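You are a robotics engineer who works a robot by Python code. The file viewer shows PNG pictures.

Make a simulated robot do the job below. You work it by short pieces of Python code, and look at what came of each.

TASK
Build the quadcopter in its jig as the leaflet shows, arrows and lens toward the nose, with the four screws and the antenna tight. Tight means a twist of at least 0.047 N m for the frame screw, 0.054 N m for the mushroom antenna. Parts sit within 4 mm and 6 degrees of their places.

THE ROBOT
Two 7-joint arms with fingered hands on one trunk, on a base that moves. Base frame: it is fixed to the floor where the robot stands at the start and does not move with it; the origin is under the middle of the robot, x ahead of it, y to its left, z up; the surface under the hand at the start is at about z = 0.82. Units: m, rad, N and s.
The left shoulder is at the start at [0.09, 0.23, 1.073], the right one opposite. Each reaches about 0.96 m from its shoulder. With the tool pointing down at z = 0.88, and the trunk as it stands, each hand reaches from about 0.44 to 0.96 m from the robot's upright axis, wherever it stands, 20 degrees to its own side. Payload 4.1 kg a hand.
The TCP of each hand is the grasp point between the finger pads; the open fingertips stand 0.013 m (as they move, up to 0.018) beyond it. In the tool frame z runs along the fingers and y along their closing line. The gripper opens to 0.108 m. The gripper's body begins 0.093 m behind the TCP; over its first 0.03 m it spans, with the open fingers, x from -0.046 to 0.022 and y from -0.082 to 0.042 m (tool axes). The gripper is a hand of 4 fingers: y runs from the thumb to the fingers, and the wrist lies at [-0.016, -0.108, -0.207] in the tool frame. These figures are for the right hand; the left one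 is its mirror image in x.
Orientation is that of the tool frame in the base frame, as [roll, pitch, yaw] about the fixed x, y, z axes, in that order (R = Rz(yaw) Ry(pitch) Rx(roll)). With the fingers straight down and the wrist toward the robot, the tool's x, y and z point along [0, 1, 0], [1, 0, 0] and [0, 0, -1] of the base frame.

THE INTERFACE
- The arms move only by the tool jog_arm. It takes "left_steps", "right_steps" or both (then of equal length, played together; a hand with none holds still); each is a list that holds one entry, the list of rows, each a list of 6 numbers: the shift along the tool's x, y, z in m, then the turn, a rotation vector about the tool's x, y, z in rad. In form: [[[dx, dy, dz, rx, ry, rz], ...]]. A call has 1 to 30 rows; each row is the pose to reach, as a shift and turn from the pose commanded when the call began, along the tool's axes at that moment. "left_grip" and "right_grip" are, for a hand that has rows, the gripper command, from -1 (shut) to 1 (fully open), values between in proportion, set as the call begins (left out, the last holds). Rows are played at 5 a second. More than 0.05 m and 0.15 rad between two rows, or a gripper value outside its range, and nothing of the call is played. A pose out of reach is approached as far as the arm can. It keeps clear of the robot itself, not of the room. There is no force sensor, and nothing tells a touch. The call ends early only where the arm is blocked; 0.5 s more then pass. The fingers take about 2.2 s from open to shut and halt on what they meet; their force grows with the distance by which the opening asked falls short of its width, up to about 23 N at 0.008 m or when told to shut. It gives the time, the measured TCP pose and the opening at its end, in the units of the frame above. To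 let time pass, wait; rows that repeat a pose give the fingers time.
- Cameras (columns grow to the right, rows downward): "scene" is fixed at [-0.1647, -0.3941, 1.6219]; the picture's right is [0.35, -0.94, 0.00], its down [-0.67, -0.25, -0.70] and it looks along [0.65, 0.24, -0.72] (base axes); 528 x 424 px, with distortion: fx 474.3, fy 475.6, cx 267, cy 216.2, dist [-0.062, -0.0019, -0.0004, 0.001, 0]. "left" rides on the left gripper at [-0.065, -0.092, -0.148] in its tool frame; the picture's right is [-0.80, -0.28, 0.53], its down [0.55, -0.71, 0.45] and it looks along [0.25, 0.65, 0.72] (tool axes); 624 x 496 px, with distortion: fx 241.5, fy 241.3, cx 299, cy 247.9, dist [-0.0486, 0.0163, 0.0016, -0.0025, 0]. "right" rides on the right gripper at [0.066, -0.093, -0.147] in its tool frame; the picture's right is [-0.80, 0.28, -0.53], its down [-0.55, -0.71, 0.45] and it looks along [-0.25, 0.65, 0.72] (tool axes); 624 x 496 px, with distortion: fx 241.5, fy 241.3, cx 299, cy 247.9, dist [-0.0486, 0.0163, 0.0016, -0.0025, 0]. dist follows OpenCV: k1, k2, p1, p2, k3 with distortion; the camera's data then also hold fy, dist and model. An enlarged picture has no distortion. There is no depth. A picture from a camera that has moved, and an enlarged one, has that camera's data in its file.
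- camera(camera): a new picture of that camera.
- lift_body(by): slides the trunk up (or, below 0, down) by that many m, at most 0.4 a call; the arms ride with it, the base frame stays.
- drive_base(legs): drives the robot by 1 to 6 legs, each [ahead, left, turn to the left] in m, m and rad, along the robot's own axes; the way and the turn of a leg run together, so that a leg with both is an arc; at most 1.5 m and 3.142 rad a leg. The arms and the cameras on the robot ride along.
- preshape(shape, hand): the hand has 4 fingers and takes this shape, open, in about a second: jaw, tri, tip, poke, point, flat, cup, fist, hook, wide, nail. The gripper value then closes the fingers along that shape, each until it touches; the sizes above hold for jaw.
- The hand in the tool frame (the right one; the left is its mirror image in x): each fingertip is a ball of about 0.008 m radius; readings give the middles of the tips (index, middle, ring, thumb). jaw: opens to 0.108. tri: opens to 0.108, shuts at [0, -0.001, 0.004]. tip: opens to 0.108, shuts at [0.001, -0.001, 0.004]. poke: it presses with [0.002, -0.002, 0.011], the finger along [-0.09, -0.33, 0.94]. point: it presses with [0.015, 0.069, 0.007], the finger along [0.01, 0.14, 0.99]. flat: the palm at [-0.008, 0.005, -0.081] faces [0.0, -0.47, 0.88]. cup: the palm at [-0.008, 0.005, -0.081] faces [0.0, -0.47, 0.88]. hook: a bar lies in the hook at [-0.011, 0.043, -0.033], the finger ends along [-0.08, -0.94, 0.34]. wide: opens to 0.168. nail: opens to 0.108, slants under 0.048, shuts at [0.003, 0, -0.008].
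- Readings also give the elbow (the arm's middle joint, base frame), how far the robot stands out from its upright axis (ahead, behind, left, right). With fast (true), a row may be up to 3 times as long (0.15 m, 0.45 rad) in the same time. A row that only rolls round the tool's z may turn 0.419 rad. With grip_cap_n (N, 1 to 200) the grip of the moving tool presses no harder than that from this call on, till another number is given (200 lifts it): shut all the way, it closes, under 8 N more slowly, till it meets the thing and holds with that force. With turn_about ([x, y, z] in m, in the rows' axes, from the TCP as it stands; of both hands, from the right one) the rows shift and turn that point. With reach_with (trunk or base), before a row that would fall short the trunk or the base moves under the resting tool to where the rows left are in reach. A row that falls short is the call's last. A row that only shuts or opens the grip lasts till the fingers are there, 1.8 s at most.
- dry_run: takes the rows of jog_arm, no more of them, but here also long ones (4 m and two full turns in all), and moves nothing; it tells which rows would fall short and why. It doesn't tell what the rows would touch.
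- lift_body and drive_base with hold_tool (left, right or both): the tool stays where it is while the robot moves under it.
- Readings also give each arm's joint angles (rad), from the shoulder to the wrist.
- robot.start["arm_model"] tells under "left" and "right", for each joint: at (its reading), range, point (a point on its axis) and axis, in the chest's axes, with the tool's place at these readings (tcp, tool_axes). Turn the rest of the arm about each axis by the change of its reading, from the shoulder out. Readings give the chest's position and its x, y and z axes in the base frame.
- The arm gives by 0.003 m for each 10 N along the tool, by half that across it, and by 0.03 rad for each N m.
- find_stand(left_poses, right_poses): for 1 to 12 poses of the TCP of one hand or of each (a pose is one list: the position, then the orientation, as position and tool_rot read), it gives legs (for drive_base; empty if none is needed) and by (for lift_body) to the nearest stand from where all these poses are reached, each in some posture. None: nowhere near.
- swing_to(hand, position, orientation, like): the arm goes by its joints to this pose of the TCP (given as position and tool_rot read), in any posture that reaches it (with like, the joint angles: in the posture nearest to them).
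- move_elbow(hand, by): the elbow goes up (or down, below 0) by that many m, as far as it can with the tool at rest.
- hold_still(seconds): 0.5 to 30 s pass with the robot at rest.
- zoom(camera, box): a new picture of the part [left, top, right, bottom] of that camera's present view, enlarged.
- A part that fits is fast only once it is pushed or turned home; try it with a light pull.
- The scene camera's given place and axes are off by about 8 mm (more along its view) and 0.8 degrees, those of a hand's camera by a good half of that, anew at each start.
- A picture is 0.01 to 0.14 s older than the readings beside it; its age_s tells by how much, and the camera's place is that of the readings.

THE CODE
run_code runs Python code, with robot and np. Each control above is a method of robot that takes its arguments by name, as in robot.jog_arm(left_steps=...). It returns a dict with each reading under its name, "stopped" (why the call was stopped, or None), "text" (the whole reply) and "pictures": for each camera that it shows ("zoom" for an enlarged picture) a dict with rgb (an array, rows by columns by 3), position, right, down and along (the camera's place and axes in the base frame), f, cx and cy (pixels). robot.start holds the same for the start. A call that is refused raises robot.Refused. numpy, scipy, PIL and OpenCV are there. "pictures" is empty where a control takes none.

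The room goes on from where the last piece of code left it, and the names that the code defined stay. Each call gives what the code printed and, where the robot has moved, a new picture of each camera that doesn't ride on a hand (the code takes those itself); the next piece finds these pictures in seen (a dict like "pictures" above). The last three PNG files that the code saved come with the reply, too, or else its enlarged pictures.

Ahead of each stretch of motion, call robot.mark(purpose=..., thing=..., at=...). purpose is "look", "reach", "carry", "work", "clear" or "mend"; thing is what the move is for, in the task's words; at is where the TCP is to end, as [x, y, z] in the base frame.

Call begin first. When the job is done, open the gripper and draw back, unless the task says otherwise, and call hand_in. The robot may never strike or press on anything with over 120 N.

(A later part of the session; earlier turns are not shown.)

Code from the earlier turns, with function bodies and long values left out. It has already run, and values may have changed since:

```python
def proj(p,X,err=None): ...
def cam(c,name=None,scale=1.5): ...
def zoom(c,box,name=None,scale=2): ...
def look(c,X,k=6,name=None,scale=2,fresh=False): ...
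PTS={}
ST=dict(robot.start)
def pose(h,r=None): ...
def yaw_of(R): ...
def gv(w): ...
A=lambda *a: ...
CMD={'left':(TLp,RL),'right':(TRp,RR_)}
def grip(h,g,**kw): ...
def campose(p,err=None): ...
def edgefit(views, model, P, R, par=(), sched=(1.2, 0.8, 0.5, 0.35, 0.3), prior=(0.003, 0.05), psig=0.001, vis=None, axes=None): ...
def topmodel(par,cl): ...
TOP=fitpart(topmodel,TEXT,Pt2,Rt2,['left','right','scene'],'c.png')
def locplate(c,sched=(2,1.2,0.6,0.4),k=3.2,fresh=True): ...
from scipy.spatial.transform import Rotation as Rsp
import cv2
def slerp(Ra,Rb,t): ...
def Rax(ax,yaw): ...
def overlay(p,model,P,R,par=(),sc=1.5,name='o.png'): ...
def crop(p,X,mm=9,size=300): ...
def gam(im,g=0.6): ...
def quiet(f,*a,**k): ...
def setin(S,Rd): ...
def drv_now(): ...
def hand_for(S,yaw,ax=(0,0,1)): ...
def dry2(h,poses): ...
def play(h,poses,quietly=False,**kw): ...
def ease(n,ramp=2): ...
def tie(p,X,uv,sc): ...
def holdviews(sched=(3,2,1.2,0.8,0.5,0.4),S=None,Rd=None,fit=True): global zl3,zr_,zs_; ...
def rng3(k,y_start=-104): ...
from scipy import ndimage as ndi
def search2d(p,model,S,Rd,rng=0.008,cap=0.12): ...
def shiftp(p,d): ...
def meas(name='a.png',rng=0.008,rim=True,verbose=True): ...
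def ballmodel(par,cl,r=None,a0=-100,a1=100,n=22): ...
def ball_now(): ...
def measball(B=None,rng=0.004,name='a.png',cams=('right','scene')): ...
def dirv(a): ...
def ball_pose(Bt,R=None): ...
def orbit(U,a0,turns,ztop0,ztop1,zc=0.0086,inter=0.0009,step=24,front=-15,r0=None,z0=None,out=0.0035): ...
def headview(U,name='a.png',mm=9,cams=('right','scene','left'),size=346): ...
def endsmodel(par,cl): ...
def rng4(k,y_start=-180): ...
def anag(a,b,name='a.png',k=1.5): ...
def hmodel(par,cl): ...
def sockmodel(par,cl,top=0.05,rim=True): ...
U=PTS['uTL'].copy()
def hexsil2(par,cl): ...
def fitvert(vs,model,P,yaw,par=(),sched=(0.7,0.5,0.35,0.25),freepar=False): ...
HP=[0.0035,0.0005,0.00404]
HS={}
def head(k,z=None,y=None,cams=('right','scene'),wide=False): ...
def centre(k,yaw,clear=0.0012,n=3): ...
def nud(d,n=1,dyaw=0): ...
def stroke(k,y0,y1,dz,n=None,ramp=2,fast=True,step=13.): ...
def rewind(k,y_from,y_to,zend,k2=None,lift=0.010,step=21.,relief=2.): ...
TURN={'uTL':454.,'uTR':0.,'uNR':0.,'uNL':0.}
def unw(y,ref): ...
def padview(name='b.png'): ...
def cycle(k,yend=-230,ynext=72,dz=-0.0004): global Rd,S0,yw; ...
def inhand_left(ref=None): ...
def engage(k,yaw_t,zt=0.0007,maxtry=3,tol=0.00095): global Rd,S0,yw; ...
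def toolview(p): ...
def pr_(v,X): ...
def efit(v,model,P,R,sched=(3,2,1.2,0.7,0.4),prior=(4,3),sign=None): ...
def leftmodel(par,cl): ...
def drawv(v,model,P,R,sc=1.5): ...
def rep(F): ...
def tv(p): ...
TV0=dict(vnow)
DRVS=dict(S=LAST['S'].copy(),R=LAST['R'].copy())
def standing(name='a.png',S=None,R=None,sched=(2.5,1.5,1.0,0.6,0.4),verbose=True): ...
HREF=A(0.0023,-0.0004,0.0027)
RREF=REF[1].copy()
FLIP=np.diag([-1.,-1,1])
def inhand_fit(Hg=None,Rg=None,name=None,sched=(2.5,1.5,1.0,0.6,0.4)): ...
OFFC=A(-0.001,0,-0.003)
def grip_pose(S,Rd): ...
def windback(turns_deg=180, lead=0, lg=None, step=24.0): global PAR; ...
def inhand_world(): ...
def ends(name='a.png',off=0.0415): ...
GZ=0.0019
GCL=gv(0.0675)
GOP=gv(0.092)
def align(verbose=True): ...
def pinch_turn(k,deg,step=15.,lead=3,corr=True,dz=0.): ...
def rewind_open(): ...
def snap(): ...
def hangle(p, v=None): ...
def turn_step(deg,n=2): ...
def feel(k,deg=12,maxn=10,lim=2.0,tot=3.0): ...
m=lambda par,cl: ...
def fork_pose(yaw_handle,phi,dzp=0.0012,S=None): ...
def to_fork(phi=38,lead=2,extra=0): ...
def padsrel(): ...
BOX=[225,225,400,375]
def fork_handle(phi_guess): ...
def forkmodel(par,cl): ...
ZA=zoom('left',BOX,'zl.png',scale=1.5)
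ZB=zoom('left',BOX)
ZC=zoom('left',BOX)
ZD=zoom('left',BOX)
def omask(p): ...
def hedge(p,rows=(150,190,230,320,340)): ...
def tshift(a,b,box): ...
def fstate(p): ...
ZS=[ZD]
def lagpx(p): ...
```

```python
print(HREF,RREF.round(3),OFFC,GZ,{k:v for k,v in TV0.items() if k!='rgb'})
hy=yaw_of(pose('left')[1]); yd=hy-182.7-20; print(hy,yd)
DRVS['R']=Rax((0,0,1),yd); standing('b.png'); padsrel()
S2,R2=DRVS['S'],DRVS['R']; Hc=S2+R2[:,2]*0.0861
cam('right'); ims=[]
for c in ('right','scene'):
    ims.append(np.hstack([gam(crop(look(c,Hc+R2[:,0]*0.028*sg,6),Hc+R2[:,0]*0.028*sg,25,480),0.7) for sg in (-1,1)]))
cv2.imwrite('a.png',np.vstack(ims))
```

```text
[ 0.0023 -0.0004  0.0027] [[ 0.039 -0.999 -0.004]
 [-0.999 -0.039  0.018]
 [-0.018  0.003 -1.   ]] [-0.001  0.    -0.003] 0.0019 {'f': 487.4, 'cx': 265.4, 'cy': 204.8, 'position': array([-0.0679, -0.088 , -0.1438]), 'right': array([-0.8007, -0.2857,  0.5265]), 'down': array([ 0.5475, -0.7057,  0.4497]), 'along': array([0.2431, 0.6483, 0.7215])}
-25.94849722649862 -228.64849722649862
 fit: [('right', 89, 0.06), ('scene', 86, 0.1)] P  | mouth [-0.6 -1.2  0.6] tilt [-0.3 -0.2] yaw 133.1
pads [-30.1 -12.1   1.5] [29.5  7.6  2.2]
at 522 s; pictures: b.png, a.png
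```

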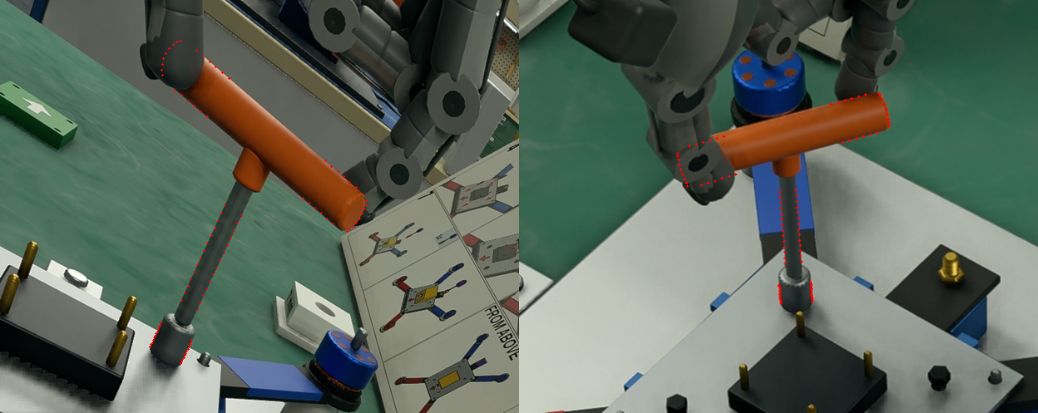

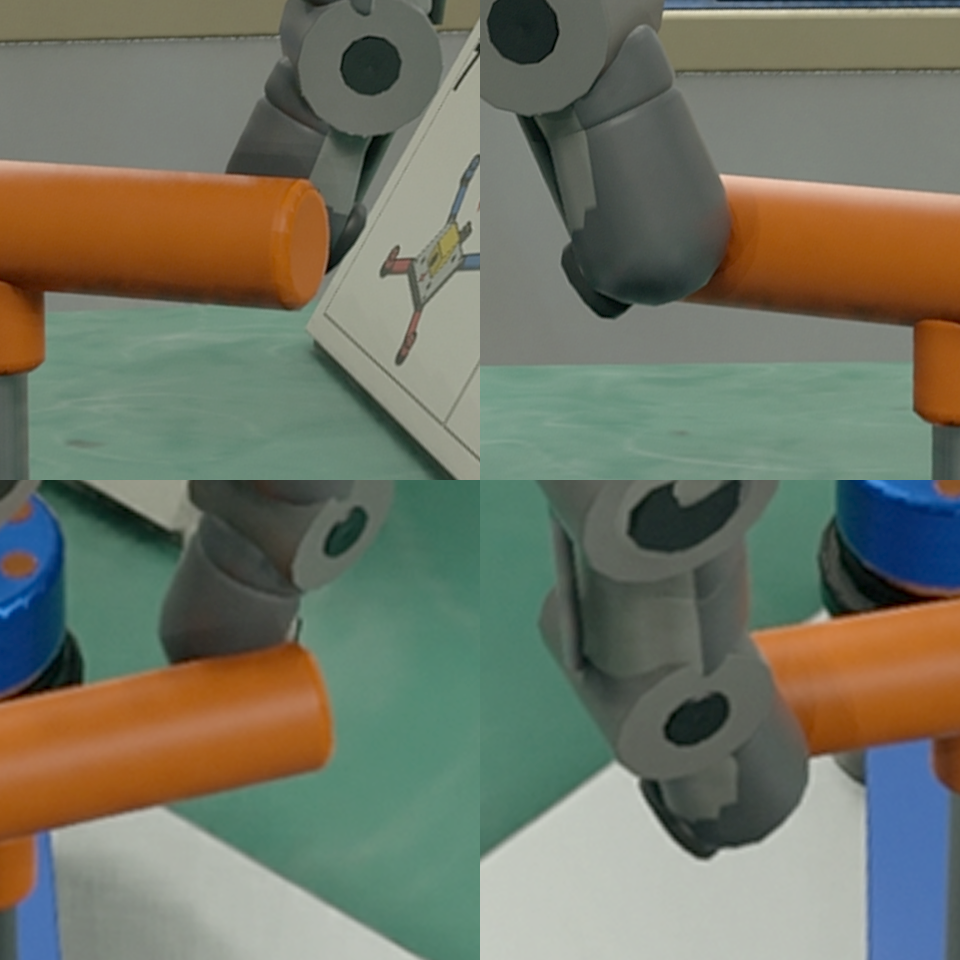

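```python
TURN['uTL']=1569+(35+227-70)
def hsub(p):
    m=ndi.gaussian_filter(omask(p),1.0); out=[]
    for rows in (range(140,175),range(320,350)):
        v=[]
        for y in rows:
            l=m[y,262:340]; top=np.median(l[:6]); bg=np.median(l[-12:]); th=(top+max(bg,0))/2; i=np.where(l<th)[0]
            if len(i) and i[0]>0: i=i[0]; v.append(262+i-1+(l[i-1]-th)/(l[i-1]-l[i]))
        out.append(np.median(v))
    return np.array(out)
XE=Hc-R2[:,0]*0.030
def rsnap(): return look('right',Hc,3),look('scene',Hc,6)
def oshift(a,b,X,r=60):
    u=proj(a,X); x,y=int(u[0]),int(u[1]); A_=ndi.gaussian_filter(np.clip(omask(a),0,0.3),1.5).astype(np.float32); B_=ndi.gaussian_filter(np.clip(omask(b),0,0.3),1.5).astype(np.float32)
    x0,y0=max(x-r,0),max(y-r,0); W=np.eye(2,3,dtype=np.float32)
    _,W=cv2.findTransformECC(A_[y0:y+r,x0:x+r],B_[y0:y+r,x0:x+r],W,cv2.MOTION_TRANSLATION,(3,100,1e-6),None,1)
    return W[:,2]/a['f']*np.linalg.norm(X-a['position'])*1000
r0=rsnap(); z0=zoom('left',BOX); print('0',hsub(z0).round(1))
UN=[(r0,z0)]
robot.mark(purpose='work',thing='hex driver: unload and wind back for the next turn',at=CMD['left'][0].tolist())
for i in range(6):
    turn_step(-2,1); r1=rsnap(); z=zoom('left',BOX); UN.append((r1,z)); h=hsub(z)
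    print(-2*(i+1),h.round(1),'lag %.1f'%(h[0]-h[1]),'right',oshift(r0[0],r1[0],XE,45).round(2),'scene',oshift(r0[1],r1[1],XE,50).round(2),oshift(r0[1],r1[1],Hc-A(0,0,0.018),30).round(2),tshift(z0,z,(268,375,305,425)),tshift(z0,z,(180,105,222,150)))
anag(r0[1],r1[1]); anag(z0,z,'b.png')
```

```text
0 [289.4 280.8]
-2 [294.2 281.7] lag 12.5 right [-0.07  0.24] scene [0.16 0.29] [0.07 0.23] (0, 0, 0.99) (3, -1, 0.97)
-4 [295.7 281.1] lag 14.5 right [-0.11 -0.07] scene [-0.07  0.17] [-0.02  0.3 ] (0, -6, 0.99) (4, 0, 0.97)
-6 [296.4 279.7] lag 16.7 right [-0.05 -0.31] scene [-0.1  -0.01] [0.03 0.33] (0, -5, 1.0) (5, 2, 0.95)
-8 [297.2 276.2] lag 21.0 right [-0.26 -0.56] scene [-0.21 -0.11] [0.02 0.45] (-2, -14, 0.99) (4, 4, 0.93)
-10 [299.  275.8] lag 23.2 right [-0.76 -1.32] scene [-0.89 -0.1 ] [-0.52  0.74] (-2, -15, 0.99) (3, 4, 0.85)
-12 [300.5 272.8] lag 27.6 right [ 0.01 -0.34] scene [-0.01 -0.09] [0.32 0.85] (-1, -7, 0.99) (4, 4, 0.84)
at 526 s; pictures: scene, a.png, b.png
```

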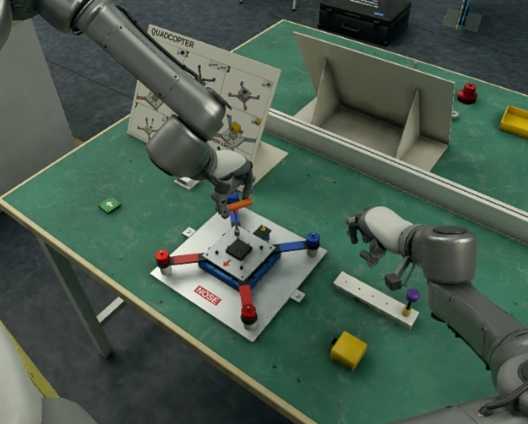

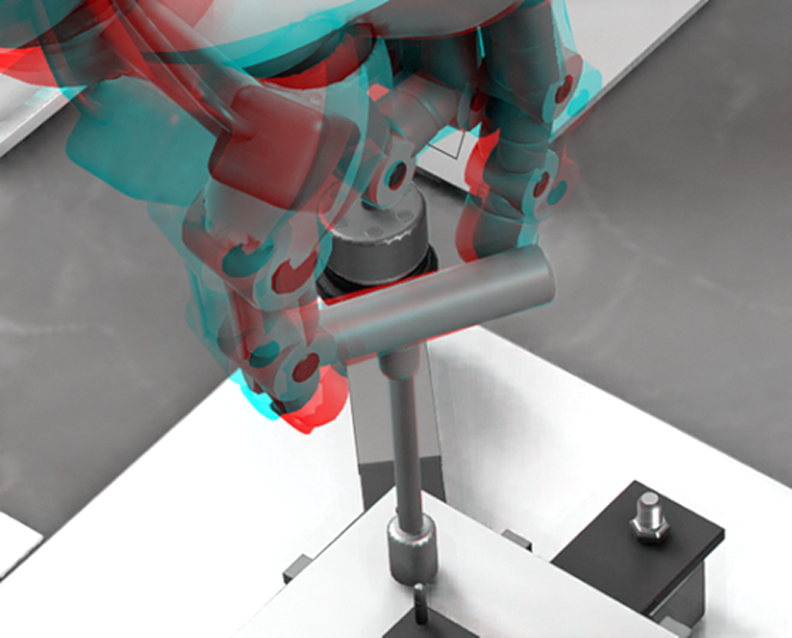

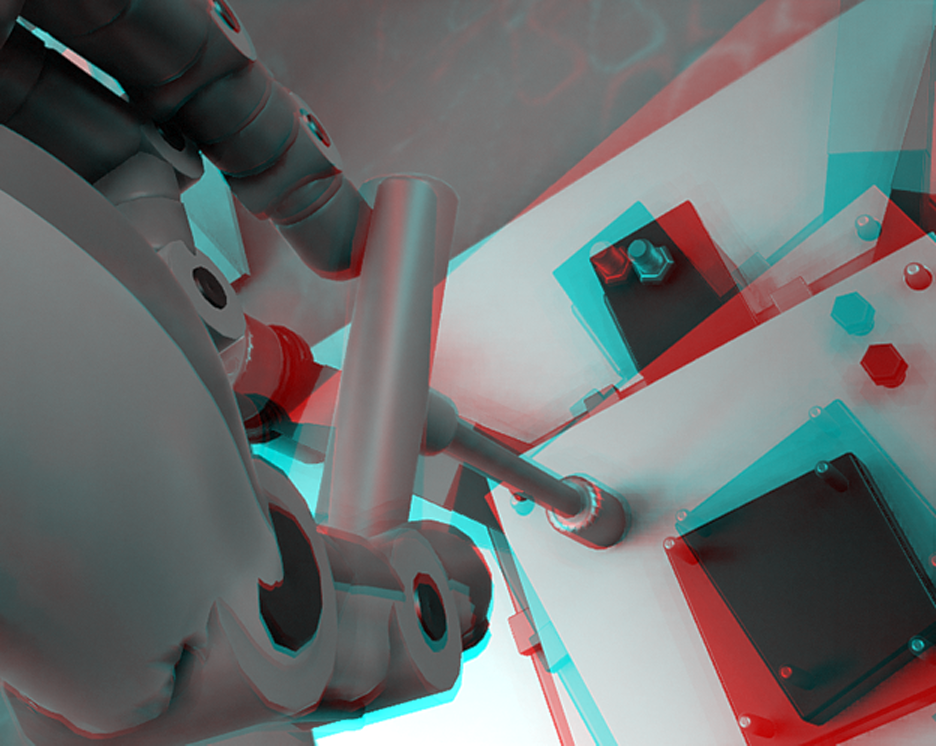

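```python
standing(name=None)
Pg,Rg=grip_pose(DRVS['S'],DRVS['R']@FLIP)
robot.mark(purpose='reach',thing='hex driver: take it by the handle ends',at=Pg.tolist())
DRVS['R']=Rax((0,0,1),DRVS['yaw'])
windback(lead=1,lg=GOP); standing(); print(align()); ends('b.png')
```

```text
fit: [('right', 82, 0.06), ('scene', 83, 0.1)] P  | mouth [-0.5 -1.2  0.7] tilt [-0.8 -0.8] yaw 136.6
 t 529.9 err [2.1 1.2 1. ] [ 0.1 -0.5 -0.5] w 0.0922 q [ 1.75  0.55 -2.02  1.09 -0.8   1.74  0.28] [[-0.0006, 0.054, 0.0038], [0.0092, -0.0035, -0.0512], [0.0273, -0.0072, -0.0605], [0.006, -0.0533, 0.0035]]
 fit: [('right', 94, 0.06), ('scene', 83, 0.12)] P | mouth [-0.6 -1.1  0.6] tilt [0.  0.1] yaw -41.3
align dH [ 0.1 -0.5  0.7] (read [ 1.4  0.3 -0. ] cam [-1.3 -1.3 -0. ] ) drot [-0.1  0.7 -1.6]
(array([ 0.0001, -0.0005,  0.0007]), array([-0.0016,  0.0119, -0.0275]))
pads by readings [-54.2   3.7  -2. ] [53.1 -1.6 -3.6]
at 530 s; pictures: scene, a.png, b.png
```

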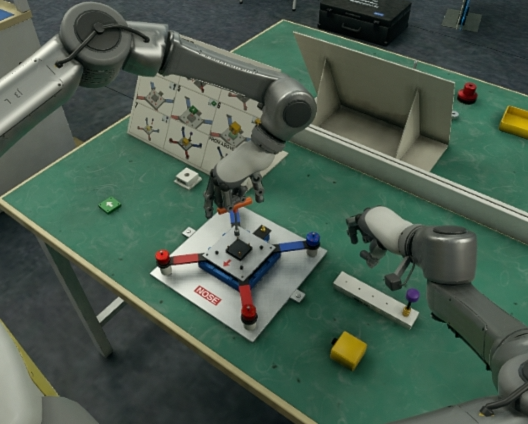

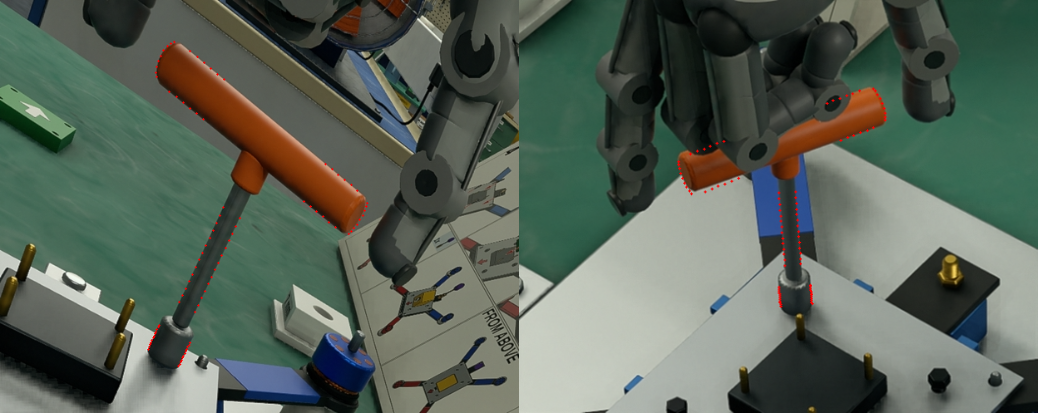

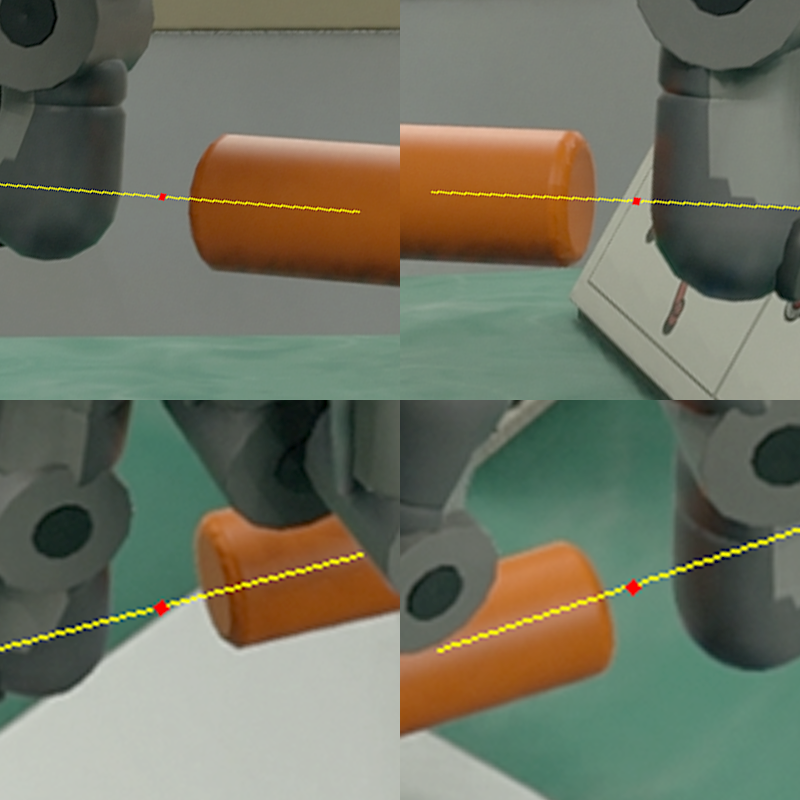

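```python
Hm,Rf,sc,im=inhand_fit(); cv2.imwrite('b.png',im)
ZO=zoom('left',BOX)
def padgap():
    T_=np.array(ST['left_fingertips']); return round(np.linalg.norm(T_[0]-T_[3])*1000,1),ST['left_width']
r=grip('left',-1,grip_cap_n=2); print(padgap(),r['t'])
Z2=zoom('left',BOX); Hm,Rf,sc,im=inhand_fit(); ends('a.png'); anag(ZO,Z2,'c.png')
```

```text
in hand dH [-0.9 -0.8  0.6] drot [-1.5  1.3  0.2] score 0.93
left t 531.3 [ 0.4483 -0.0837  0.9521] yaw 139.03 z [-0.0059  0.017  -0.9998] w 0.0699 q [ 1.75  0.55 -2.02  1.09 -0.8   1.74  0.28] el [0.3844, 0.1148, 1.2862]
[[-0.0001, 0.0413, 0.004], [0.0087, -0.0041, -0.0534], [0.0273, -0.0075, -0.0614], [0.0057, -0.0436, 0.0031]]
(np.float64(85.1), 0.0699) 531.3
in hand dH [-2.  -3.1 -2.1] drot [-2.3  1.3  0.5] score 0.90
pads by readings [-41.6   3.8  -2.7] [43.4 -1.5 -3.2]
at 531 s; pictures: scene, b.png, a.png, c.png
```

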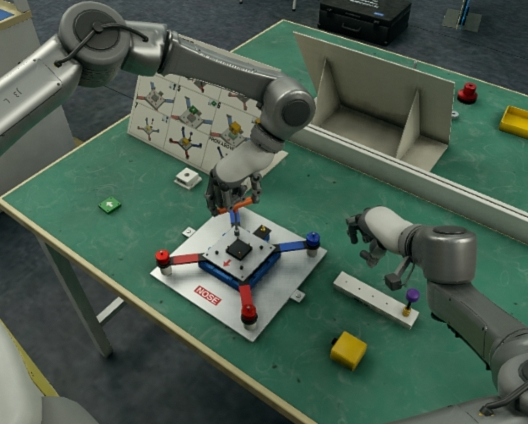

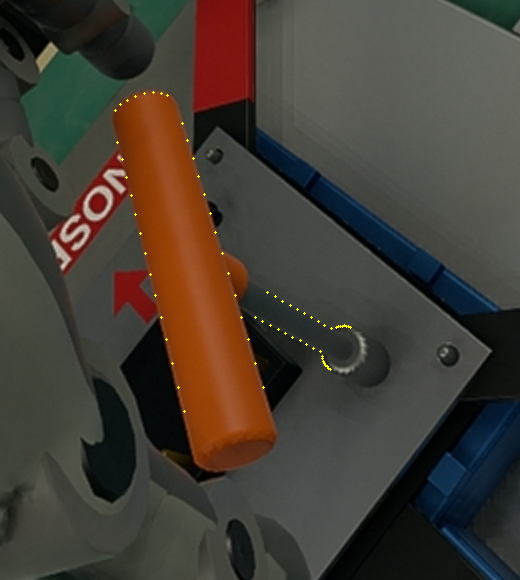

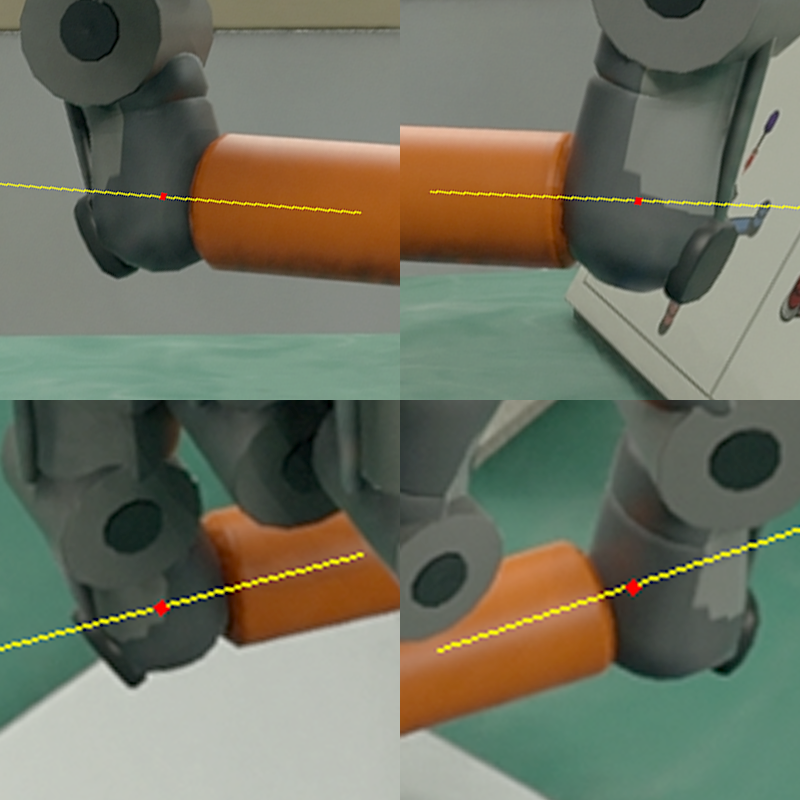

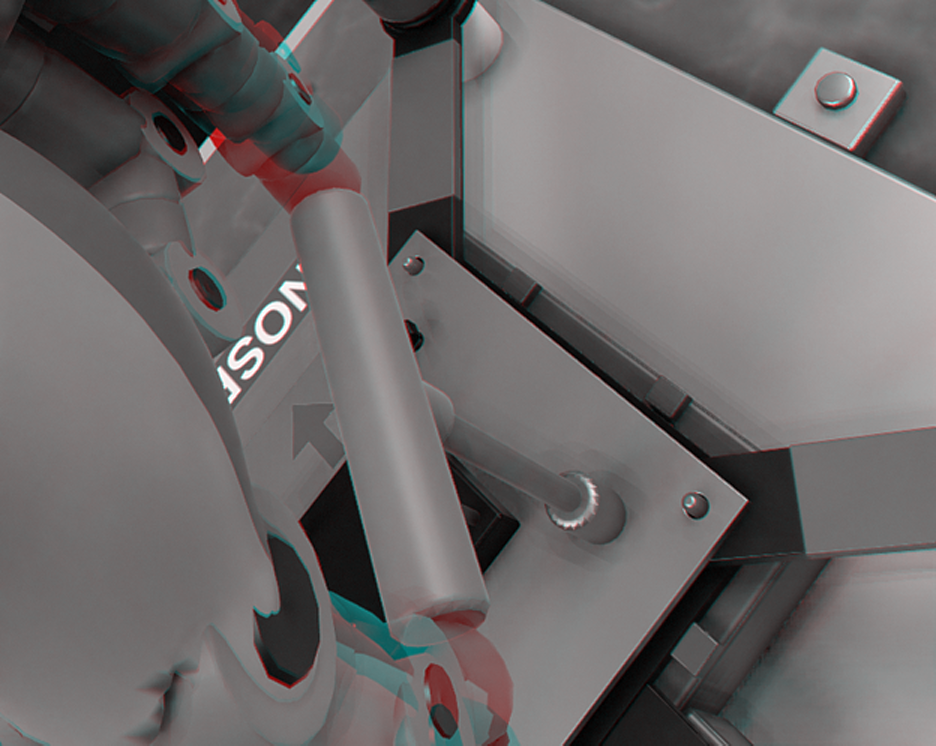

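```python
standing(name=None); S0,Rd=DRVS['S'],Rax((0,0,1),DRVS['yaw']); setin(S0,Rd)
k='uTR'; hv=head(k,y=47); 
for yt in (77,17):
    Se=PTS[k]+A(*HS[k]['xy'],HS[k]['z']+0.005)
    ps=[hand_for(Se,y) for y in np.linspace(DRVS['yaw'],yt,6)]+[hand_for(Se-A(0,0,0.012),y) for y in np.linspace(yt,-230,14)]
    print(yt); print(dry2('left',ps))
cv2.imwrite('a.png',hv)
```

```text
fit: [('right', 92, 0.05), ('scene', 80, 0.08)] P | mouth [-0.6 -1.2  0.6] tilt [0.2 0.2] yaw -41.6
uTR head [ 0.05 -0.03  7.12] corner 48.3 e 0.092
77
every row is in reach
17
every row is in reach
at 531 s; pictures: scene, a.png
```

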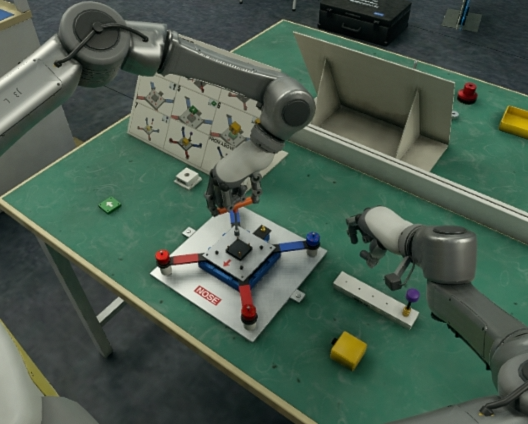

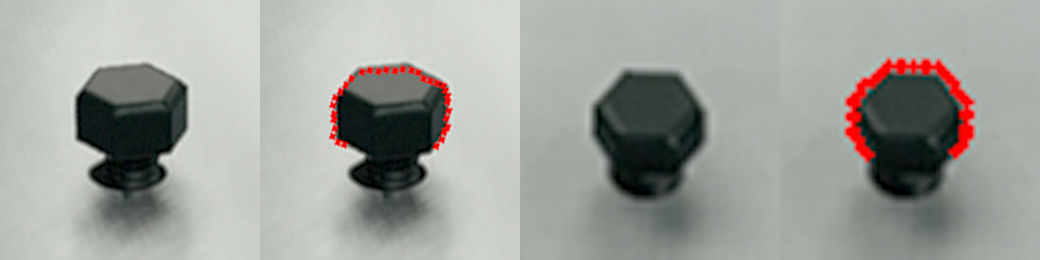

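```python
cam('right'); quiet(locplate,'right')
print(HP)
hv=[head('uTR',z=0.0078,wide=True)]; hv.append(head('uNR',z=0.0076,wide=True)); hv.append(head('uNL',z=0.0076,wide=True))
cv2.imwrite('a.png',np.vstack(hv))
```

```text
[0.0035, 0.0005, 0.00404]
uTR head [0.1  0.11 6.88] corner 40.3 e 0.060
uNR head [0.39 0.91 6.72] corner 13.4 e 0.049
uNL head [-0.15 -0.27  8.66] corner 22.8 e 0.051
at 531 s; pictures: a.png
```

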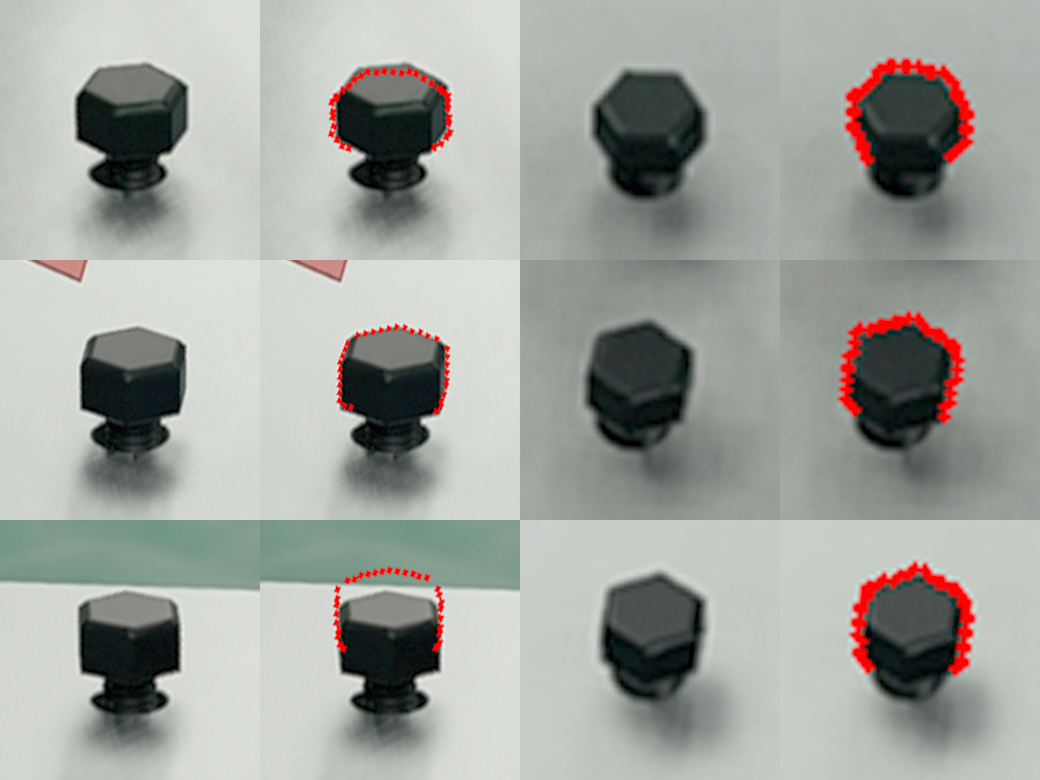

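```python
def replate(apply=True,name=None):
    global TOP,U
    cam('scene'); v=[look('scene',TOP[0],5)]
    (P,R,_),s=quiet(edgefit,v,topmodel,TOP[0],TOP[1],sched=(1.5,1.0,0.6,0.4),prior=(0.003,0.03))
    # keep it flat and at its height: slide along the line of sight
    c=campose(v[0])[0]; P=c+(P-c)*(TOP[0][2]-c[2])/(P[2]-c[2]); dy=Rsp.from_matrix(R@TOP[1].T).as_rotvec()[2]; Q=Rsp.from_rotvec([0,0,dy]).as_matrix()
    print(s[:40],'shift',((P-TOP[0])*1000).round(2),'turn %.2f'%np.degrees(dy))
    if name: overlay(v[0],topmodel,P,Q@TOP[1],sc=2,name=name)
    if apply:
        for k_ in ('uTL','uTR','uNL','uNR'): PTS[k_]=P+Q@(PTS[k_]-TOP[0])
        TOP=(P,Q@TOP[1])
TOP_OLD=(TOP[0].copy(),TOP[1].copy()); PTS_OLD={k_:np.array(v).copy() for k_,v in PTS.items()}
replate(name='b.png'); replate(False); locplate('right')
hv=[head('uTR',z=0.0076,wide=True)]; hv.append(head('uNR',z=0.0076,wide=True)); hv.append(head('uNL',z=0.0073,y=22))
cv2.imwrite('a.png',np.vstack(hv))
```

```text
fit: [('scene', 291, 0.08)] P [ 0.4055  shift [0.25 0.14 0.  ] turn -1.09
 fit: [('scene', 293, 0.09)] P [ 0.4055  shift [-0.   -0.01  0.  ] turn -0.00
right fit: [('right', 296, 0.11)] P [ 0.40 [ 1.4 -1.6  0.9  0.7  0.8 -2.4]
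uTR head [0.27 0.27 7.31] corner 49.1 e 0.053
uNR head [ 0.23 -0.04  7.2 ] corner 12.8 e 0.053
uNL head [-0.07 -0.22  7.15] corner 22.5 e 0.041
at 531 s; pictures: b.png, a.png
```

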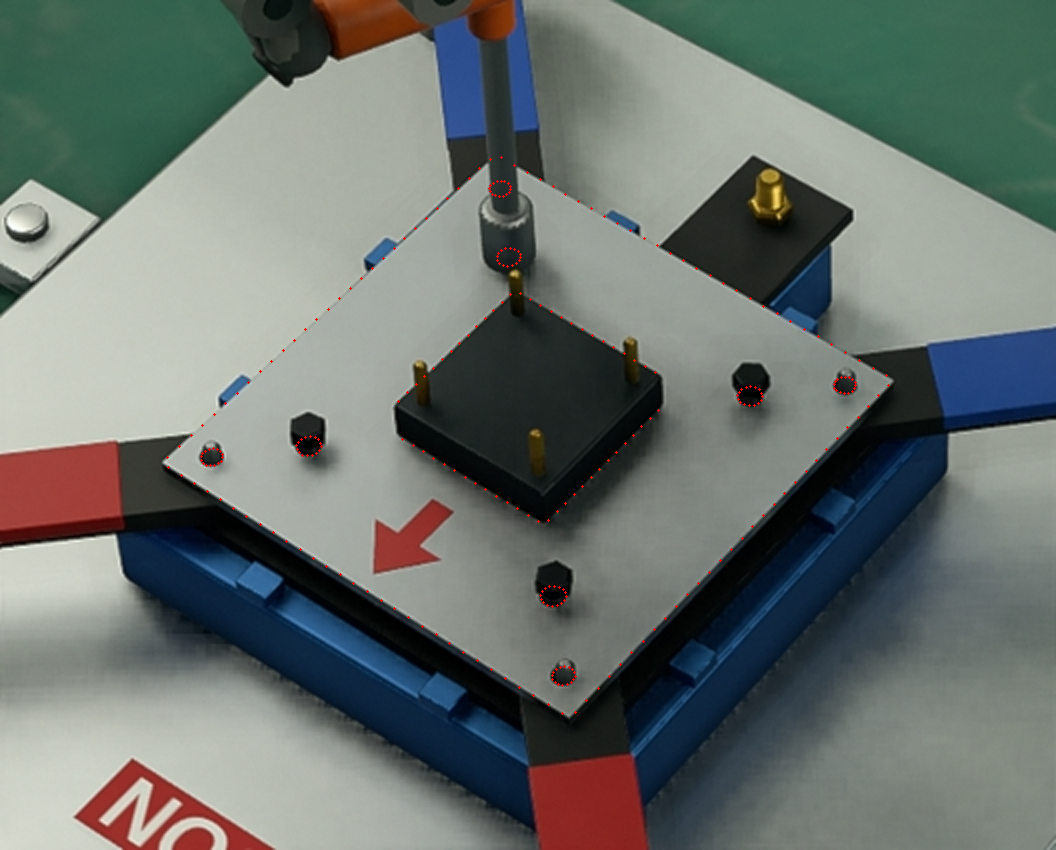

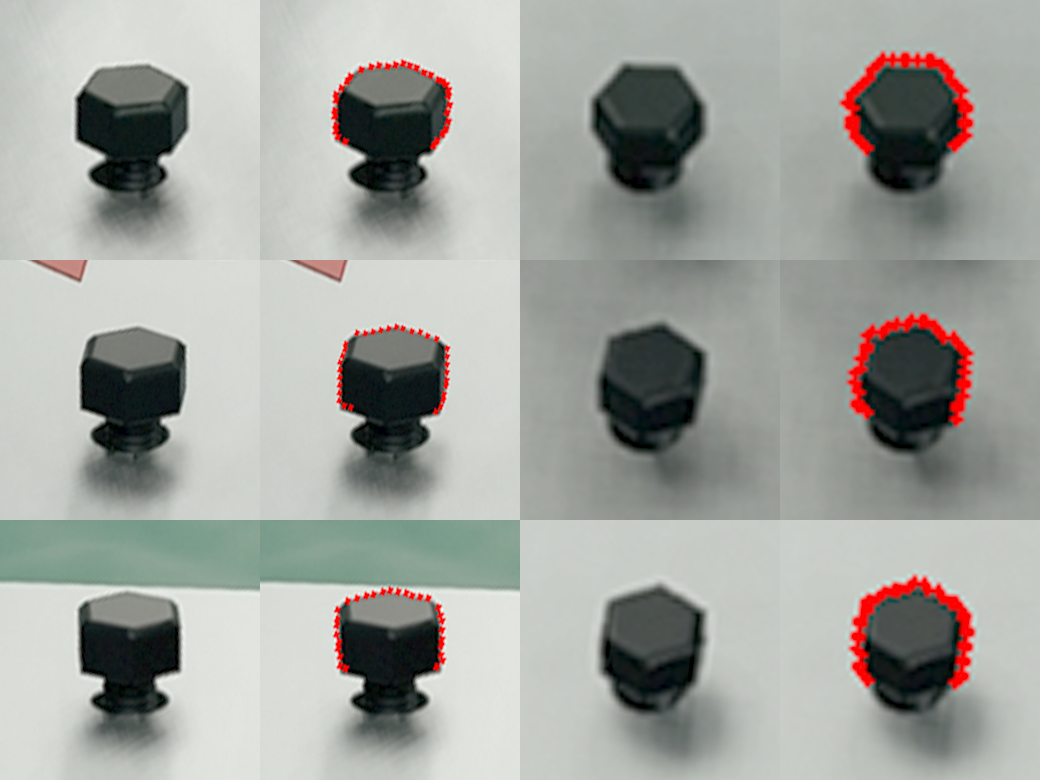

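```python
def stroke(k,y0,y1,dz,n=None,ramp=2,fast=True,step=13.):
    S_,Rd_=drv_now(); n=n or int(np.ceil(abs(y1-y0)/step))+ramp
    Sx=PTS[k]+A(0,0,0); Sx[2]=S_[2]; ps=[]
    for t in ease(n,min(ramp,n//2)):
        u=min(1,4*t); Sp=S_+(Sx-S_)*u+A(0,0,dz*t)
        ps.append(hand_for(Sp,y0+(y1-y0)*t,Rd_[:,2]*(1-u)+A(0,0,1)*u))
    return play('left',ps,**({'fast':True} if fast else {}))
def transfer(k2,y_from,y_to,zend,lead=3,lift=0.011,step=16.,nmin=7,lg=None,**kw):
    S_,Rd_=drv_now(); ps=[(CMD['left'][0].copy(),CMD['left'][1].copy())]*lead
    for t in (0.25,0.6,1.0): ps.append(hand_for(S_+A(0,0,lift*t),y_from,Rd_[:,2]*(1-t)+A(0,0,1)*t))
    Se=PTS[k2]+A(*HS[k2]['xy'],zend); St=S_+A(0,0,lift); n=max(nmin,int(np.ceil(abs(y_to-y_from)/step))+2)
    for t in ease(n,2):
        u=min(1,t/0.9); Sp=St+(Se-St)*u; top=max(St[2],Se[2])+0.003; w=np.clip((t-0.75)/0.25,0,1); Sp[2]=St[2]+(top-St[2])*min(1,4*t)+(Se[2]-top)*w
        ps.append(hand_for(Sp,y_from+(y_to-y_from)*t))
    return play('left',ps,fast=True,**({} if lg is None else {'left_grip':lg}),**kw)
U=PTS['uTL']; standing(name=None); S0,Rd=DRVS['S'],Rax((0,0,1),DRVS['yaw']); setin(S0,Rd)
k='uTR'; U=PTS[k]; YT=78.5
robot.mark(purpose='carry',thing='hex driver onto the tail right screw',at=hand_for(U+A(0,0,0.0007),YT)[0].tolist())
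transfer(k,DRVS['yaw'],YT,HS[k]['z']+0.005,lead=4,lg=GCL,grip_cap_n=200); print(padgap())
S0,Rd,yw=meas(rng=0.006)
hv=head('uTL',z=0.0043,wide=True); cv2.imwrite('b.png',hv); inhand_fit(name='c.png');
```

```text
fit: [('right', 90, 0.04), ('scene', 86, 0.07)] P | mouth [-0.1  0.   0.4] tilt [-0.  0.] yaw -42.9
 t 535.2 err [ 1.7 -0.2  0.4] [-0.2 -0.  -0.2] w 0.0691 q [ 1.82  0.9  -2.14  1.7  -0.36  0.41  1.94] [[-0.0007, 0.04, 0.0043], [0.0084, -0.0028, -0.0611], [0.0266, -0.0046, -0.0691], [0.0057, -0.0436, 0.0031]]
(np.float64(83.9), 0.0691)
score 0.97 0.92 0.84 gap 0.2 | mouth-hole [ 3.05 -0.86 12.19] tilt [-1.3 -0.6] yaw 79.0 (pred 78.5) | in hand mouth [ 2.  -2.6 86.6] x [ 0.024 -0.999 -0.035]
uTL head [-0.12  0.06  4.38] corner 48.9 e 0.050
in hand dH [-0.3  1.2  1.7] drot [ 0.9  1.  -0.8] score 0.98
at 535 s; pictures: scene, a.png, b.png, c.png
```

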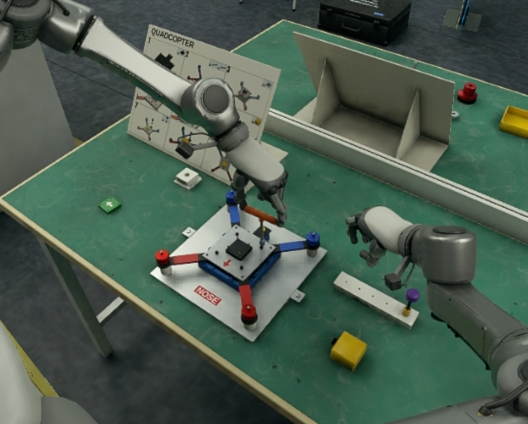

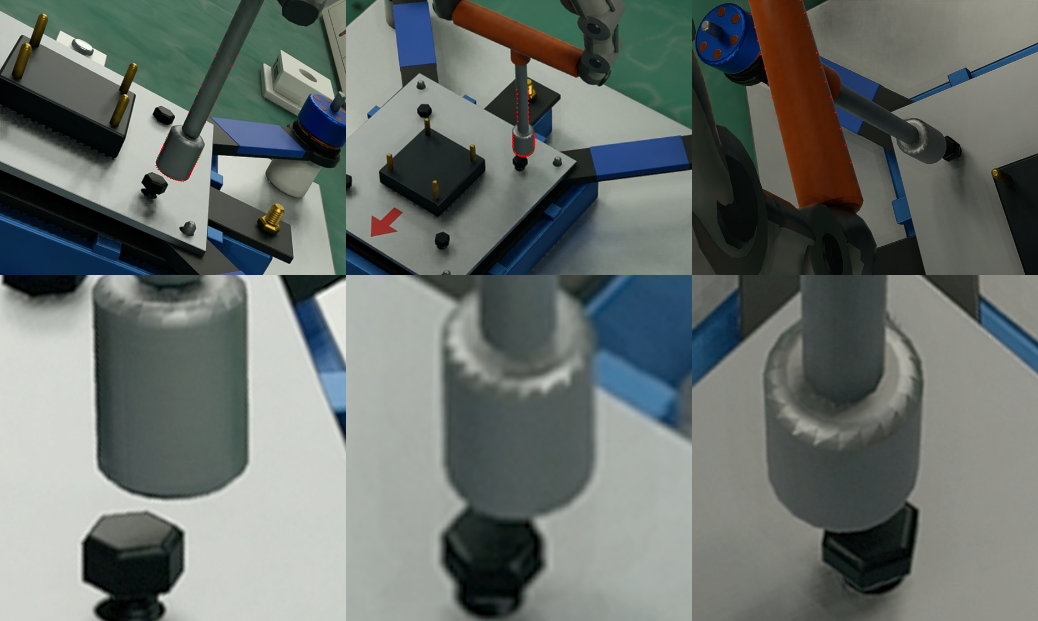

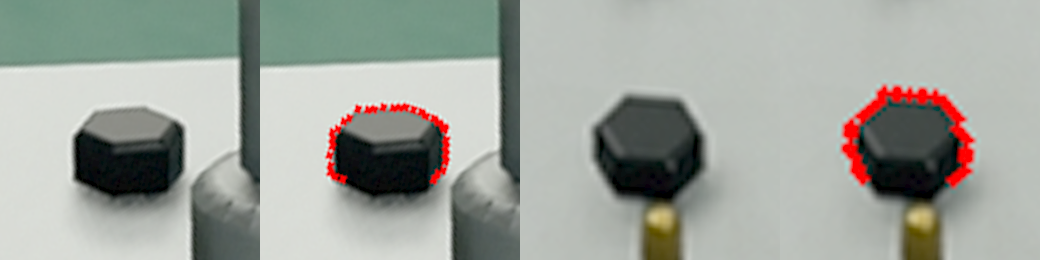

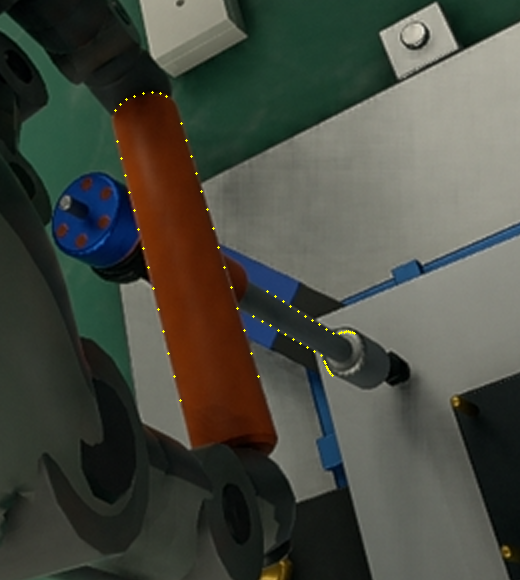

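```python
ok=engage('uTR',YT)
```

```text
t 536.1 err [ 1.4  0.3 -1.2] [ 0.1 -0.1 -0. ] w 0.0694 q [ 1.81  0.9  -2.14  1.71 -0.37  0.4   1.93] [[-0.0007, 0.04, 0.0043], [0.0084, -0.0028, -0.0611], [0.0266, -0.0046, -0.0691], [0.0049, -0.0431, 0.0028]]
score 0.99 0.95 0.84 gap 0.0 | mouth-hole [0.11 0.22 8.3 ] tilt [-1.3 -0.5] yaw 78.0 (pred 78.5) | in hand mouth [ 2.3 -1.7 85.8] x [ 0.03  -0.999 -0.029]
 t 537.6 err [ 0.6 -0.5  1.1] [ 0.1 -0.1 -0. ] w 0.0692 q [ 1.8   0.89 -2.14  1.7  -0.37  0.39  1.94] [[-0.0001, 0.0393, 0.0056], [0.0084, -0.0031, -0.0631], [0.0271, -0.0042, -0.0706], [0.0049, -0.0431, 0.0028]]
score 0.97 0.97 0.84 gap 0.3 | mouth-hole [0.28 0.19 1.47] tilt [-1.2 -0.8] yaw 78.5 (pred 78.5) | in hand mouth [ 3.  -2.6 87.3] x [ 0.029 -0.999 -0.034]
engaged
at 538 s; pictures: scene, a.png
```

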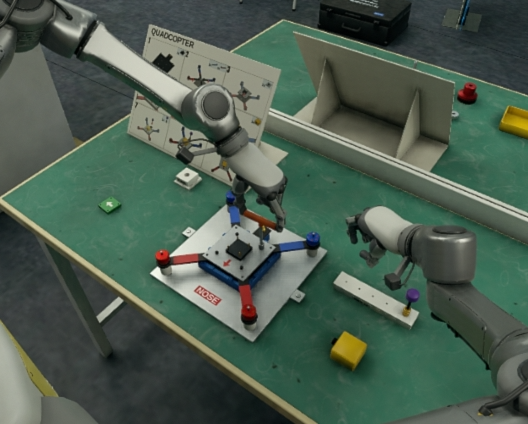

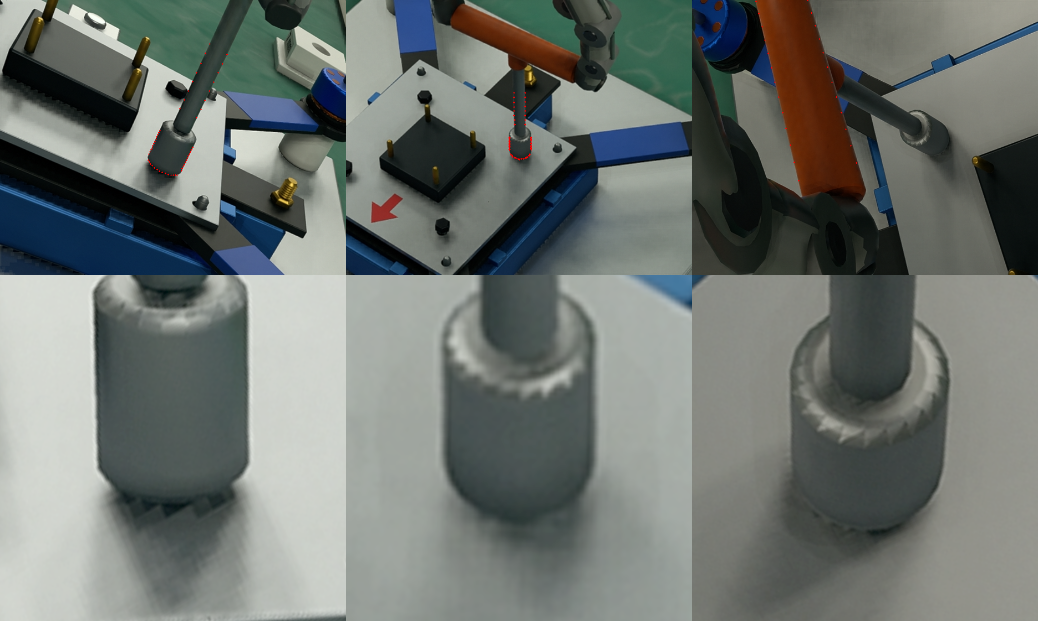

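```python
k='uTR'
robot.mark(purpose='work',thing='frame screw, tail right: screw it in with the hex driver',at=CMD['left'][0].tolist())
stroke(k,unw(yw,60),-221.5,-0.0008,step=16.); TURN[k]+=unw(yw,60)+221.5-3
S0,Rd,yw=meas(rng=0.005); inhand_fit(name='b.png'); print(padgap())
```

```text
t 542.4 err [ 1.3 -0.2  0.2] [ 0.   0.3 -0.1] w 0.066 q [ 2.06  0.73 -2.13  1.9  -2.11  0.59 -1.49] [[-0.0005, 0.0391, 0.0042], [0.0093, -0.002, -0.0617], [0.0267, -0.005, -0.0687], [0.0037, -0.0416, 0.0027]]
score 0.97 0.97 0.84 gap 0.2 | mouth-hole [0.3  0.24 0.52] tilt [-1.  -0.2] yaw 137.5 (pred 138.5) | in hand mouth [ 2.9 -3.3 86.5] x [ 0.049 -0.998 -0.025]
in hand dH [-1.1 -1.  -1.2] drot [-0.7  1.   0.4] score 0.99
(np.float64(80.8), 0.066)
at 542 s; pictures: scene, a.png, b.png
```

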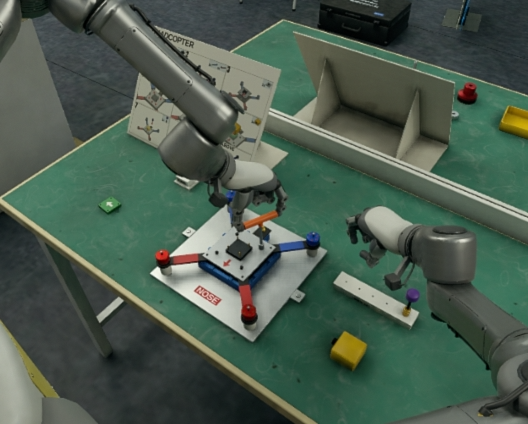

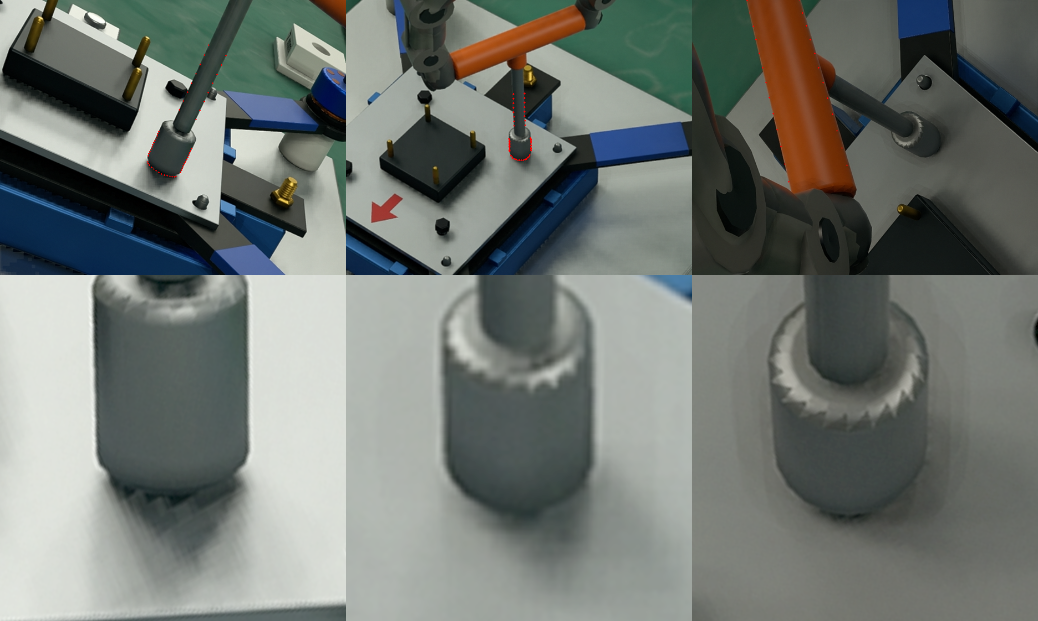

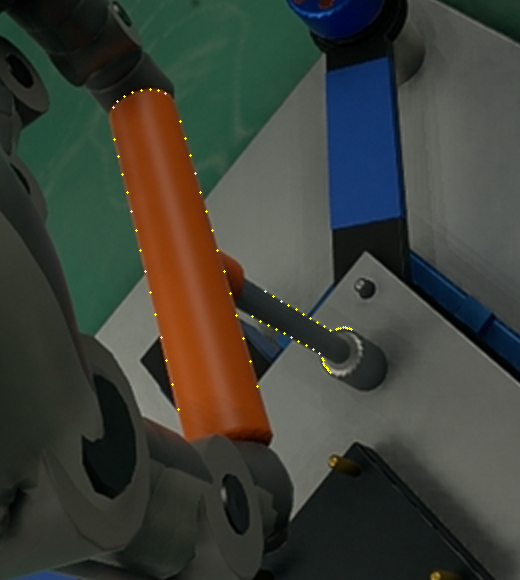

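```python
def FK(psi,z=0.):
    P,R=fork_pose(psi,0,S=U+A(0,0,0.0004)); return P+A(0,0,z),R
FS=dict(psi=None,h=None)   # hand's angle and handle's angle, unwrapped, in driver yaw
def open_to_fork(yh,phi=42,lead=2):
    P0,R0=CMD['left'][0].copy(),CMD['left'][1].copy(); tot=180+phi; P1,R1=FK(yh+tot)
    Hc=U+A(0,0,0.0865)+OFFC; Qh=Rsp.from_euler('z',tot,degrees=True).as_matrix(); Rb=Qh.T@R1; Pb=Hc+Qh.T@(P1-Hc); ps=[(P0,R0)]*lead
    for t in ease(int(np.ceil(tot/24))+2,2):
        Q=Rsp.from_euler('z',tot*t,degrees=True).as_matrix(); ps.append((Hc+Q@(P0+(Pb-P0)*t-Hc),Q@slerp(R0,Rb,t)))
    play('left',ps,fast=True,left_grip=gv(0.088)); FS.update(psi=yh+tot,h=yh+180); DRVS.update(S=U+A(0,0,0.0004),R=Rax((0,0,1),yh+180),yaw=yh+180)
open_to_fork(-222.0); standing(); padsrel(); print(FS)
```

```text
t 547.0 err [ 1.5 -0.3  0.7] [ 0.1 -0.3 -0.1] w 0.0885 q [ 1.69  0.57 -1.98  1.09 -0.48  1.48  0.9 ] [[-0.0003, 0.0518, 0.0039], [0.0088, -0.0044, -0.0517], [0.0266, -0.0078, -0.0599], [0.006, -0.0517, 0.0033]]
 fit: [('right', 94, 0.04), ('scene', 84, 0.11)] P | mouth [0.1 0.1 0.7] tilt [-0.1  0.1] yaw -41.1
pads [-38.7 -34.4   1.5] [40.8 32.1  0.2]
{'psi': 0.0, 'h': -42.0}
at 547 s; pictures: scene, a.png
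```

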